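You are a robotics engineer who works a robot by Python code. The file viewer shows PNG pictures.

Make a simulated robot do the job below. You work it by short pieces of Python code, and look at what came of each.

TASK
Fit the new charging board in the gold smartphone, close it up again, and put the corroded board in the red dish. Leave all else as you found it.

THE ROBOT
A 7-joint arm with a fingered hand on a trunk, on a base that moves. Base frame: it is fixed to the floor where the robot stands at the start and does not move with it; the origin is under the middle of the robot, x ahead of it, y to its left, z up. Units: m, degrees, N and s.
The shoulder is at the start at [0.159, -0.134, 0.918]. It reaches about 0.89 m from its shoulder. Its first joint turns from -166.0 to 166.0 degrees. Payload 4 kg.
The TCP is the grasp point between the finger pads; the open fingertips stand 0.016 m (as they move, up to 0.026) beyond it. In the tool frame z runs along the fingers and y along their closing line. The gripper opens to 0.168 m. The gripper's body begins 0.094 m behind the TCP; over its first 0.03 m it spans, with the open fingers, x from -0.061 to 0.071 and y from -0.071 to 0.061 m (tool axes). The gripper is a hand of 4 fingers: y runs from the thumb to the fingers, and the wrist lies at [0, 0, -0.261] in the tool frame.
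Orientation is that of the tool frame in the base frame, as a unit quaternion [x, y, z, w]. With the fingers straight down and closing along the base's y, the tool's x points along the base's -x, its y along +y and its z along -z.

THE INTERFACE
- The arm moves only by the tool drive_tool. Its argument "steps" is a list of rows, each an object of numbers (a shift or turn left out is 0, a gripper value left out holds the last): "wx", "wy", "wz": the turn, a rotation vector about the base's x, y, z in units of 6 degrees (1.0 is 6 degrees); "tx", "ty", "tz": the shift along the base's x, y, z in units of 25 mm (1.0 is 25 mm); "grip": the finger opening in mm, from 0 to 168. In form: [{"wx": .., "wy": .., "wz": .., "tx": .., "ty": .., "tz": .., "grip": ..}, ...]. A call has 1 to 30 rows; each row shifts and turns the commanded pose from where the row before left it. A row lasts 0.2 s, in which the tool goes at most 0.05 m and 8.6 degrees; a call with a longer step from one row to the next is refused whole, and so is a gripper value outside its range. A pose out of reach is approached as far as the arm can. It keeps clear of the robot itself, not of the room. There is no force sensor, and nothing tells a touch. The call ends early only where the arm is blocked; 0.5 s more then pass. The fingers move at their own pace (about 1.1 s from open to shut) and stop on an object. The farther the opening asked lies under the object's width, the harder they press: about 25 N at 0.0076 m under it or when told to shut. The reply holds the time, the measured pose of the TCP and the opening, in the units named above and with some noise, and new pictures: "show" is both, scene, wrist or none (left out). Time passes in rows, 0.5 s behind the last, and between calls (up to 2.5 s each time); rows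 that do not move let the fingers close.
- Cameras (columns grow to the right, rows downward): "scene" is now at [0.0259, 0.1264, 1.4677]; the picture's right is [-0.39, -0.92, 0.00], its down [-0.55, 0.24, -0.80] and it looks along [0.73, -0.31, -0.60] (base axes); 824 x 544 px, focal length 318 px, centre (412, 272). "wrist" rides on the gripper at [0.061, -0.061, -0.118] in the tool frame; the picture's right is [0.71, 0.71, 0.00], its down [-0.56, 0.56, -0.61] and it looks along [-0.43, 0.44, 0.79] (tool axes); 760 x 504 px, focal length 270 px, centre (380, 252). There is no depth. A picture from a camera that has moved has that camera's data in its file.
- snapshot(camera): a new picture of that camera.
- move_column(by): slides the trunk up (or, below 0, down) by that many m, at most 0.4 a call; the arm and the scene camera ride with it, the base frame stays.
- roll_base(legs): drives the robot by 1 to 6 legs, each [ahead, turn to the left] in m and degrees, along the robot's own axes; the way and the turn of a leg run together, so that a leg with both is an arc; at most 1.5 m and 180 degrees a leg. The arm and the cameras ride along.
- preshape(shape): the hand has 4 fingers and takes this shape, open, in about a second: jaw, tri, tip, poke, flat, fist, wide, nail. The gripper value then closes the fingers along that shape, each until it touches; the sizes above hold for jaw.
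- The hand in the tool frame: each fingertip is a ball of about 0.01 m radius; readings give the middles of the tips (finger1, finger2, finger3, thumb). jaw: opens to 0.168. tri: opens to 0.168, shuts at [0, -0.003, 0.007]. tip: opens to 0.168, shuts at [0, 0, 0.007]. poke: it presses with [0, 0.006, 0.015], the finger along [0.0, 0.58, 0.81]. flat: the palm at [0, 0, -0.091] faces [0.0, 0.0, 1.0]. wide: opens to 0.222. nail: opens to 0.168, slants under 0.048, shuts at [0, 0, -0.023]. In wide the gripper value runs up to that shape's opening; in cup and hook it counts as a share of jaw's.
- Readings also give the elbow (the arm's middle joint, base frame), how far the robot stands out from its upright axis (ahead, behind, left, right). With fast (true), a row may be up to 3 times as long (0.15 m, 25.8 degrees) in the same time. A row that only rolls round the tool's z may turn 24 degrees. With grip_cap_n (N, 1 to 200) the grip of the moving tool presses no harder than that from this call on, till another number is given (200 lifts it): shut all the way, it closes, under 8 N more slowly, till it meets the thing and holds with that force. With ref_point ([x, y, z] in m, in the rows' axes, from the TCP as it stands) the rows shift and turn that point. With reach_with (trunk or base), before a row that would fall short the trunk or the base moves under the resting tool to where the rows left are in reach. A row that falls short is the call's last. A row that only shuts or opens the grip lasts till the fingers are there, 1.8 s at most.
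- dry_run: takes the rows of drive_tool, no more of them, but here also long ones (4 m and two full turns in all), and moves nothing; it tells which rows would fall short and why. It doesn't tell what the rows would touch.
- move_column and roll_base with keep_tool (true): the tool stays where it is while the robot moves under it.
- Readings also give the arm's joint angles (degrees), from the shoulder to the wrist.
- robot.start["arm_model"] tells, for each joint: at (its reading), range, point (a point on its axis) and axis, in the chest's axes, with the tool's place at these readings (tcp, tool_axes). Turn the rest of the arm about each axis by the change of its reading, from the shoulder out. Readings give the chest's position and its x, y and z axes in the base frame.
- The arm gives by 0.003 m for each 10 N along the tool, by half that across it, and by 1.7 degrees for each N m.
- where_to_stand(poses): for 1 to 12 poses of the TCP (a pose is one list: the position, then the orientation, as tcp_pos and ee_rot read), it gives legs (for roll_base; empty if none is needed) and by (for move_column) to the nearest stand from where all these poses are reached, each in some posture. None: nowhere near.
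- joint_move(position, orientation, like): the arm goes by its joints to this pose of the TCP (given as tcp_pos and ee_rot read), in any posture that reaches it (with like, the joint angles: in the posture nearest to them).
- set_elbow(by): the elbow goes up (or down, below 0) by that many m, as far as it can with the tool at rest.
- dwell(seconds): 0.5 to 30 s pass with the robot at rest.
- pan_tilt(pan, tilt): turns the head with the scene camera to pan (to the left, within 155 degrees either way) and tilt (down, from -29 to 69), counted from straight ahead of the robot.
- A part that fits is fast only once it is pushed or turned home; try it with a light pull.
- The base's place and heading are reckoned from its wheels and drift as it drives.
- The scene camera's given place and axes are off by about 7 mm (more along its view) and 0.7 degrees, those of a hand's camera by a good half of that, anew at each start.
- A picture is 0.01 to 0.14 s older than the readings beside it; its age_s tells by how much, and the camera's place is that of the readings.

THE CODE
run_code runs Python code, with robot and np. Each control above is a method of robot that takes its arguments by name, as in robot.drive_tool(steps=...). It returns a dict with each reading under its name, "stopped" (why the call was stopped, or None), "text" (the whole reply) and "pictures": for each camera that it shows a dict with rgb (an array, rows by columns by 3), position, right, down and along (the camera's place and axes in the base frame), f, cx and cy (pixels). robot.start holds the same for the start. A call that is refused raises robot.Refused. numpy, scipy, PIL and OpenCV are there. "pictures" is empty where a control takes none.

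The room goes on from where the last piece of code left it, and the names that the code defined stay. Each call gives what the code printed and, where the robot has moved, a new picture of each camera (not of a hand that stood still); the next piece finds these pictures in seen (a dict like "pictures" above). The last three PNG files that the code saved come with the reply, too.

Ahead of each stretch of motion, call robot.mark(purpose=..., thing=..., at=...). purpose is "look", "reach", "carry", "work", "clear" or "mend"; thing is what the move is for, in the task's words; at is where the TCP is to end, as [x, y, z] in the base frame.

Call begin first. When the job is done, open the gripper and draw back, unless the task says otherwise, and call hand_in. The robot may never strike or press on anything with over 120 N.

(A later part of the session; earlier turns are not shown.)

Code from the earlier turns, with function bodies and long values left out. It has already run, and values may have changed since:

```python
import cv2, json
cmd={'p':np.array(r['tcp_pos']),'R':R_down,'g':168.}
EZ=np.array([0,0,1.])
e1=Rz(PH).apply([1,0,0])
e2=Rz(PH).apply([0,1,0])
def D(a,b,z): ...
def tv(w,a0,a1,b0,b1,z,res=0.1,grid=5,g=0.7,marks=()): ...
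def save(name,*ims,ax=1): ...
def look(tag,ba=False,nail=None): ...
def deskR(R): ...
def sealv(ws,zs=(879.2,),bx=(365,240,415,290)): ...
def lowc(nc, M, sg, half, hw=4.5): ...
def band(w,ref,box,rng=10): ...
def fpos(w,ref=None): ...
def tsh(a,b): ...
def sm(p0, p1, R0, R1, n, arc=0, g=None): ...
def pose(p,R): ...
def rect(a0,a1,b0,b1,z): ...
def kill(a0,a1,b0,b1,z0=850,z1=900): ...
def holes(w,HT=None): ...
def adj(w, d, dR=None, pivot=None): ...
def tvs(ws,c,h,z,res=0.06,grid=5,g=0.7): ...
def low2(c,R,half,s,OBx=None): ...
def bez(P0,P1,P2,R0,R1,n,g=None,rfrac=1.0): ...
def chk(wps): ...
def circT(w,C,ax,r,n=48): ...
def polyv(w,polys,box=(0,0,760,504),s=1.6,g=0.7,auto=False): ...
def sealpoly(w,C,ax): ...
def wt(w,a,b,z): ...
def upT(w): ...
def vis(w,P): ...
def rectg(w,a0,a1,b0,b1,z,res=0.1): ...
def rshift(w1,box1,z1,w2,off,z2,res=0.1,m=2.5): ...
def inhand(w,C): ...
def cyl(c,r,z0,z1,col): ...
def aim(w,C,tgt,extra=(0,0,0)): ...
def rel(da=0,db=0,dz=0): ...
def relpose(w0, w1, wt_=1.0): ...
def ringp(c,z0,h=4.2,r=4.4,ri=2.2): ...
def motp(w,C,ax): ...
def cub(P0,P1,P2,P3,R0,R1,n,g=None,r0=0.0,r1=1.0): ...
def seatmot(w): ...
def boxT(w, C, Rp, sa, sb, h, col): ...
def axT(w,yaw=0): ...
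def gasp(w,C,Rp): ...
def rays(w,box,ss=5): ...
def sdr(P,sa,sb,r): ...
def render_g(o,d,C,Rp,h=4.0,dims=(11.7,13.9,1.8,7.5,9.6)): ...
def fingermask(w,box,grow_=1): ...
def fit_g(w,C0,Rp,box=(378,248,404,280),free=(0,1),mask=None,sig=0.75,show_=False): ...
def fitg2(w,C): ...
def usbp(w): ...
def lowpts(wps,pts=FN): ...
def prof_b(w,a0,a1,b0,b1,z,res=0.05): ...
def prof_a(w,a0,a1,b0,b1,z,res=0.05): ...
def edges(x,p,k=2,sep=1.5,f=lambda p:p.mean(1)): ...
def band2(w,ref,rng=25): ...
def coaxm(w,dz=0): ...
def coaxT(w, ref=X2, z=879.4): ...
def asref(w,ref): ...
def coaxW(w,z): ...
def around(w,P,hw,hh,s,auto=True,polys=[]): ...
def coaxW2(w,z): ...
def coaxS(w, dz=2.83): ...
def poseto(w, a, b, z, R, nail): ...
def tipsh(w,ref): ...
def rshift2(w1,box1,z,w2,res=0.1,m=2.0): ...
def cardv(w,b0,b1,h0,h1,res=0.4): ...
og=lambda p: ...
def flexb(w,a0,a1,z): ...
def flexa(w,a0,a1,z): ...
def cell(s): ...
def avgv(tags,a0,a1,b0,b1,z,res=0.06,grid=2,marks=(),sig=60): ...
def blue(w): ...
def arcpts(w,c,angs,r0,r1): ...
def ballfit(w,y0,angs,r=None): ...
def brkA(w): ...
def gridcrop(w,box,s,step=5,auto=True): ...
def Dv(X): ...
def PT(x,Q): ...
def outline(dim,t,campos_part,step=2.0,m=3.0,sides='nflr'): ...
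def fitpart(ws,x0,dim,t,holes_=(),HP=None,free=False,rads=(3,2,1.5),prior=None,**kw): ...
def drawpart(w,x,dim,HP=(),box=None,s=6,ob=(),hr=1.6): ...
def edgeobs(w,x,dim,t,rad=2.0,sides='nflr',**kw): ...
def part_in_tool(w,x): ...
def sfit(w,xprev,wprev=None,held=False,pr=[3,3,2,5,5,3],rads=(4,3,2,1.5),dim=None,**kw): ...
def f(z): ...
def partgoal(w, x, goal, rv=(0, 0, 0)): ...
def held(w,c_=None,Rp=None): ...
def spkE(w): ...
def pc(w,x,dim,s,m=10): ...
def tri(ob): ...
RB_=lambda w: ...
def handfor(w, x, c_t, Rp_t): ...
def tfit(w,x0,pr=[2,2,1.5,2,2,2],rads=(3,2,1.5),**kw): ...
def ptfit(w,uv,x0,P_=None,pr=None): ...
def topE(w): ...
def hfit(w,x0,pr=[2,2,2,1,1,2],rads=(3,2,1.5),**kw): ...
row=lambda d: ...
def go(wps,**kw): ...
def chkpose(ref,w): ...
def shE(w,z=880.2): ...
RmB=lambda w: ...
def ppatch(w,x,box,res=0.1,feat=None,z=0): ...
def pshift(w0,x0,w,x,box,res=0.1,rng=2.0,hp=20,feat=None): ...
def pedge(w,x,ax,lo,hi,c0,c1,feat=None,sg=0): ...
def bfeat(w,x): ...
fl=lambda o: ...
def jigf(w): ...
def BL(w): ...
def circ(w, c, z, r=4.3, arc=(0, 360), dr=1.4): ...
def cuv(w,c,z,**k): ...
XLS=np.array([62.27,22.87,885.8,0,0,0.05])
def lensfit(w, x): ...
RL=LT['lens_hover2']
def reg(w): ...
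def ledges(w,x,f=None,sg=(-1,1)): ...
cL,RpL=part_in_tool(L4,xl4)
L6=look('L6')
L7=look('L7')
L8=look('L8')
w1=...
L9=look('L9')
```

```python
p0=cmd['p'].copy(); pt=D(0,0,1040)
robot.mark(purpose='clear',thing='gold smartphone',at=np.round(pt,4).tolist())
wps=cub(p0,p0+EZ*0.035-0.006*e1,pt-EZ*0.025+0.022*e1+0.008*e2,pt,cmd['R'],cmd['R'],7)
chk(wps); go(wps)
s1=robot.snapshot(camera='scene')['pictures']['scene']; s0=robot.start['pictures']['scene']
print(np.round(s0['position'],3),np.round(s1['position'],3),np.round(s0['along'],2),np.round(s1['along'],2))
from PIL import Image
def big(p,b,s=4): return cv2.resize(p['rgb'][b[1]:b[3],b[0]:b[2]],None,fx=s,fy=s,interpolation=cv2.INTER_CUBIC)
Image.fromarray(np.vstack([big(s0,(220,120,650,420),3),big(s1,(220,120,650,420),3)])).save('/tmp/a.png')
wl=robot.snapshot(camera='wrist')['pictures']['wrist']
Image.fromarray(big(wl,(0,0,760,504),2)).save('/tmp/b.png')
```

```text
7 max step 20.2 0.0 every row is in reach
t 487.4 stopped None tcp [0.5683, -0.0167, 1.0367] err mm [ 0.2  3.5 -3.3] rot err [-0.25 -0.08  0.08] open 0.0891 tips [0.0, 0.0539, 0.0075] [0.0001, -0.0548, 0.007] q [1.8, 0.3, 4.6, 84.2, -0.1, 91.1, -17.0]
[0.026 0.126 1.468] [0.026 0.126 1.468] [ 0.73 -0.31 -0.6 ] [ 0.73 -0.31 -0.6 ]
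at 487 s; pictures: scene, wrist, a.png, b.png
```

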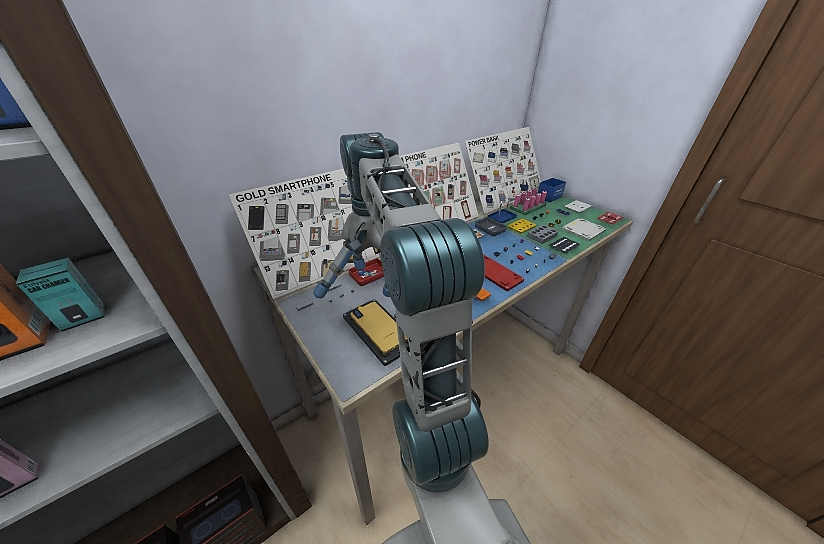

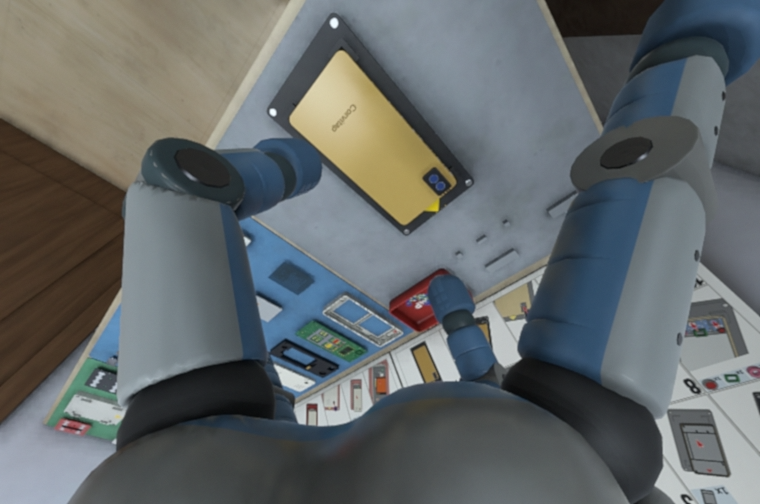

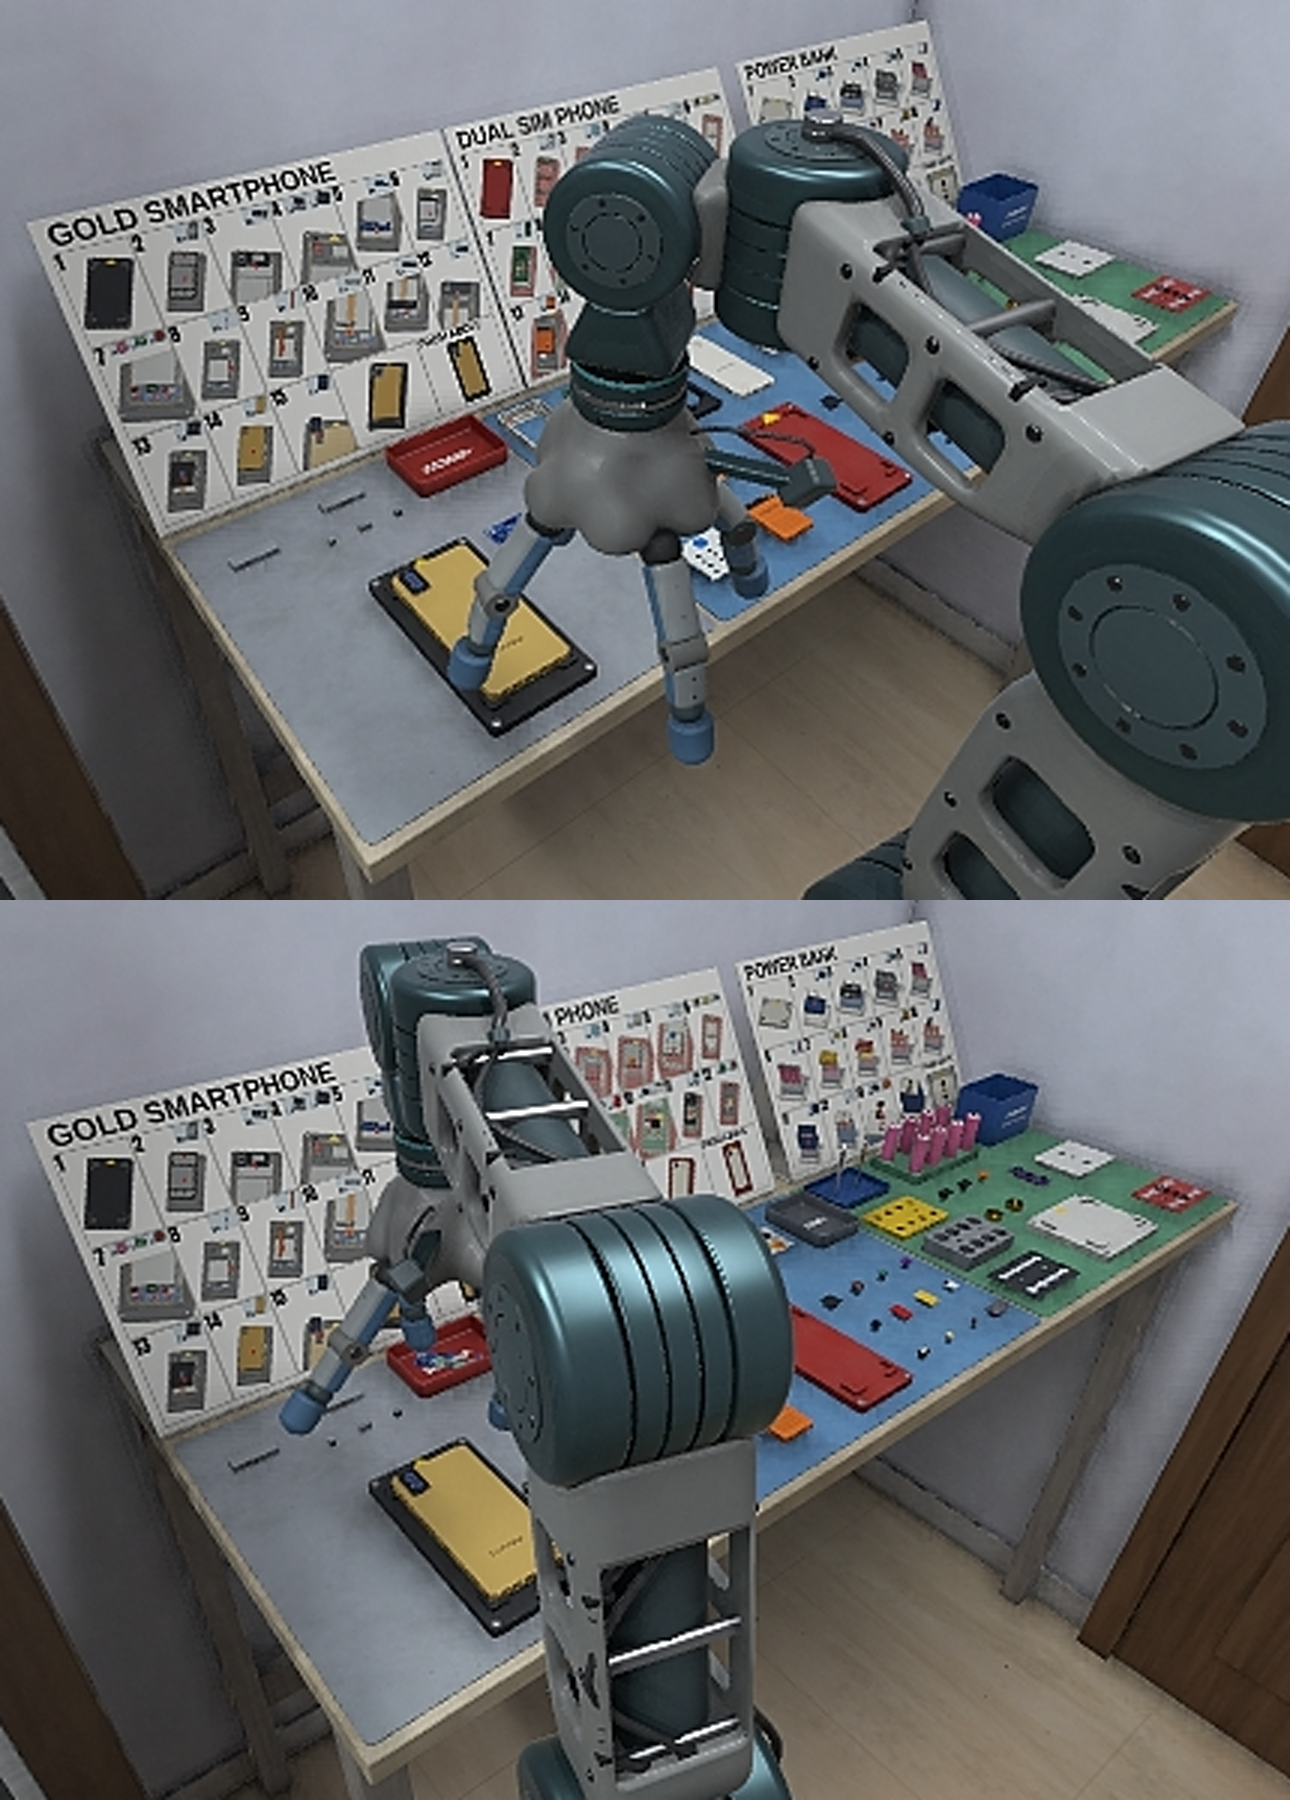

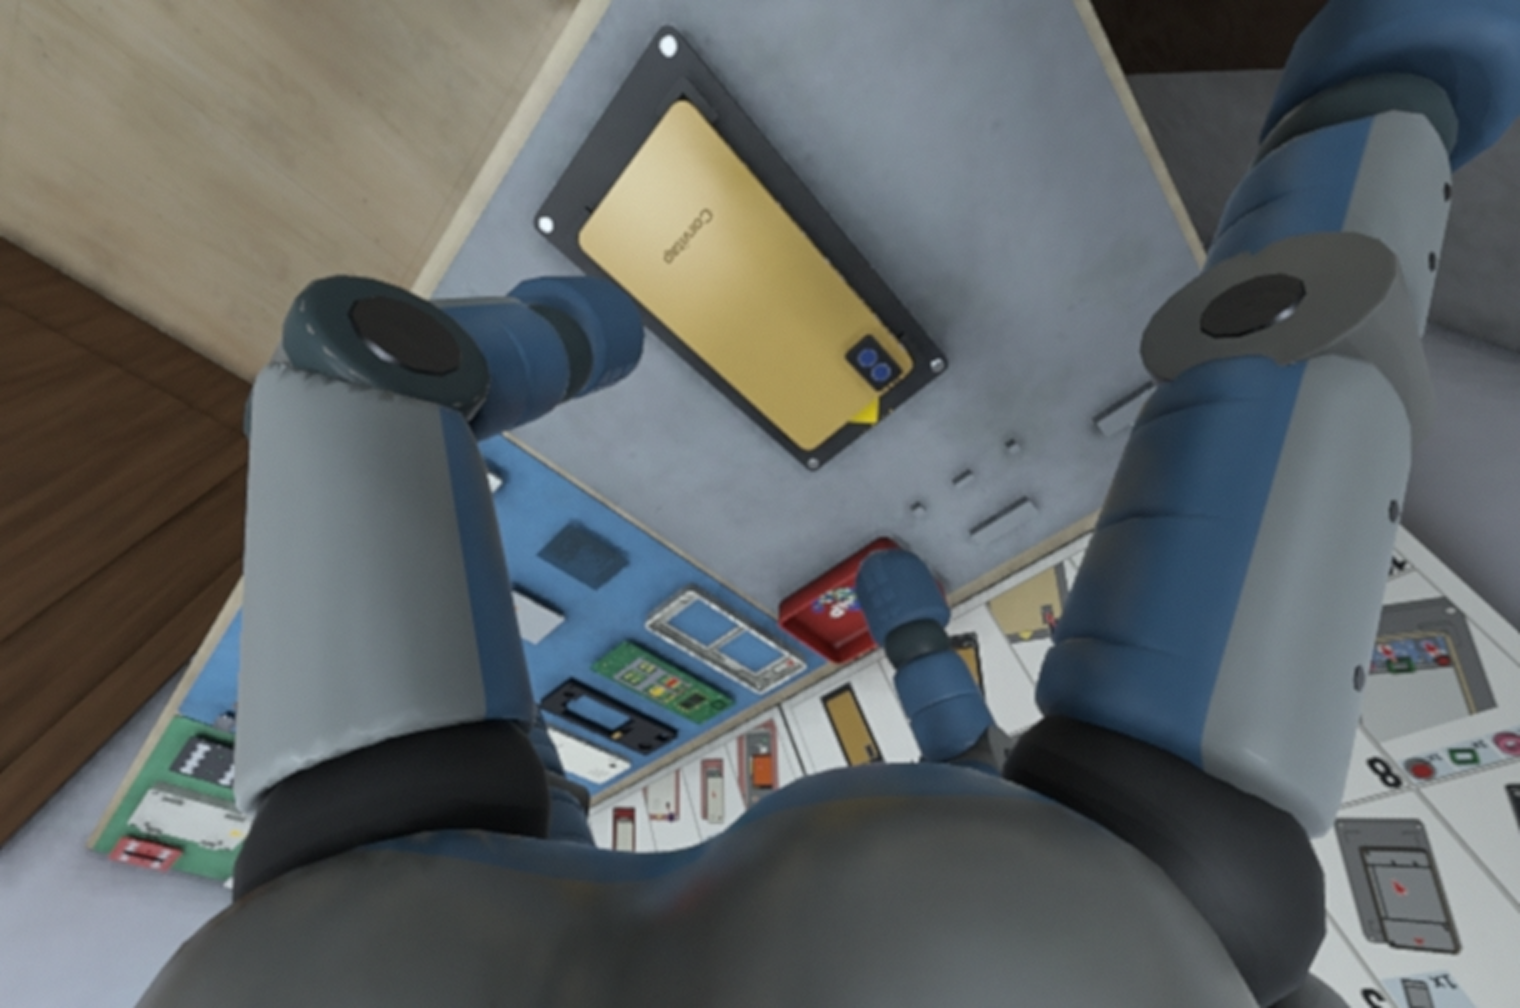

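Request:
hand_in()

```text
Handed in.
```

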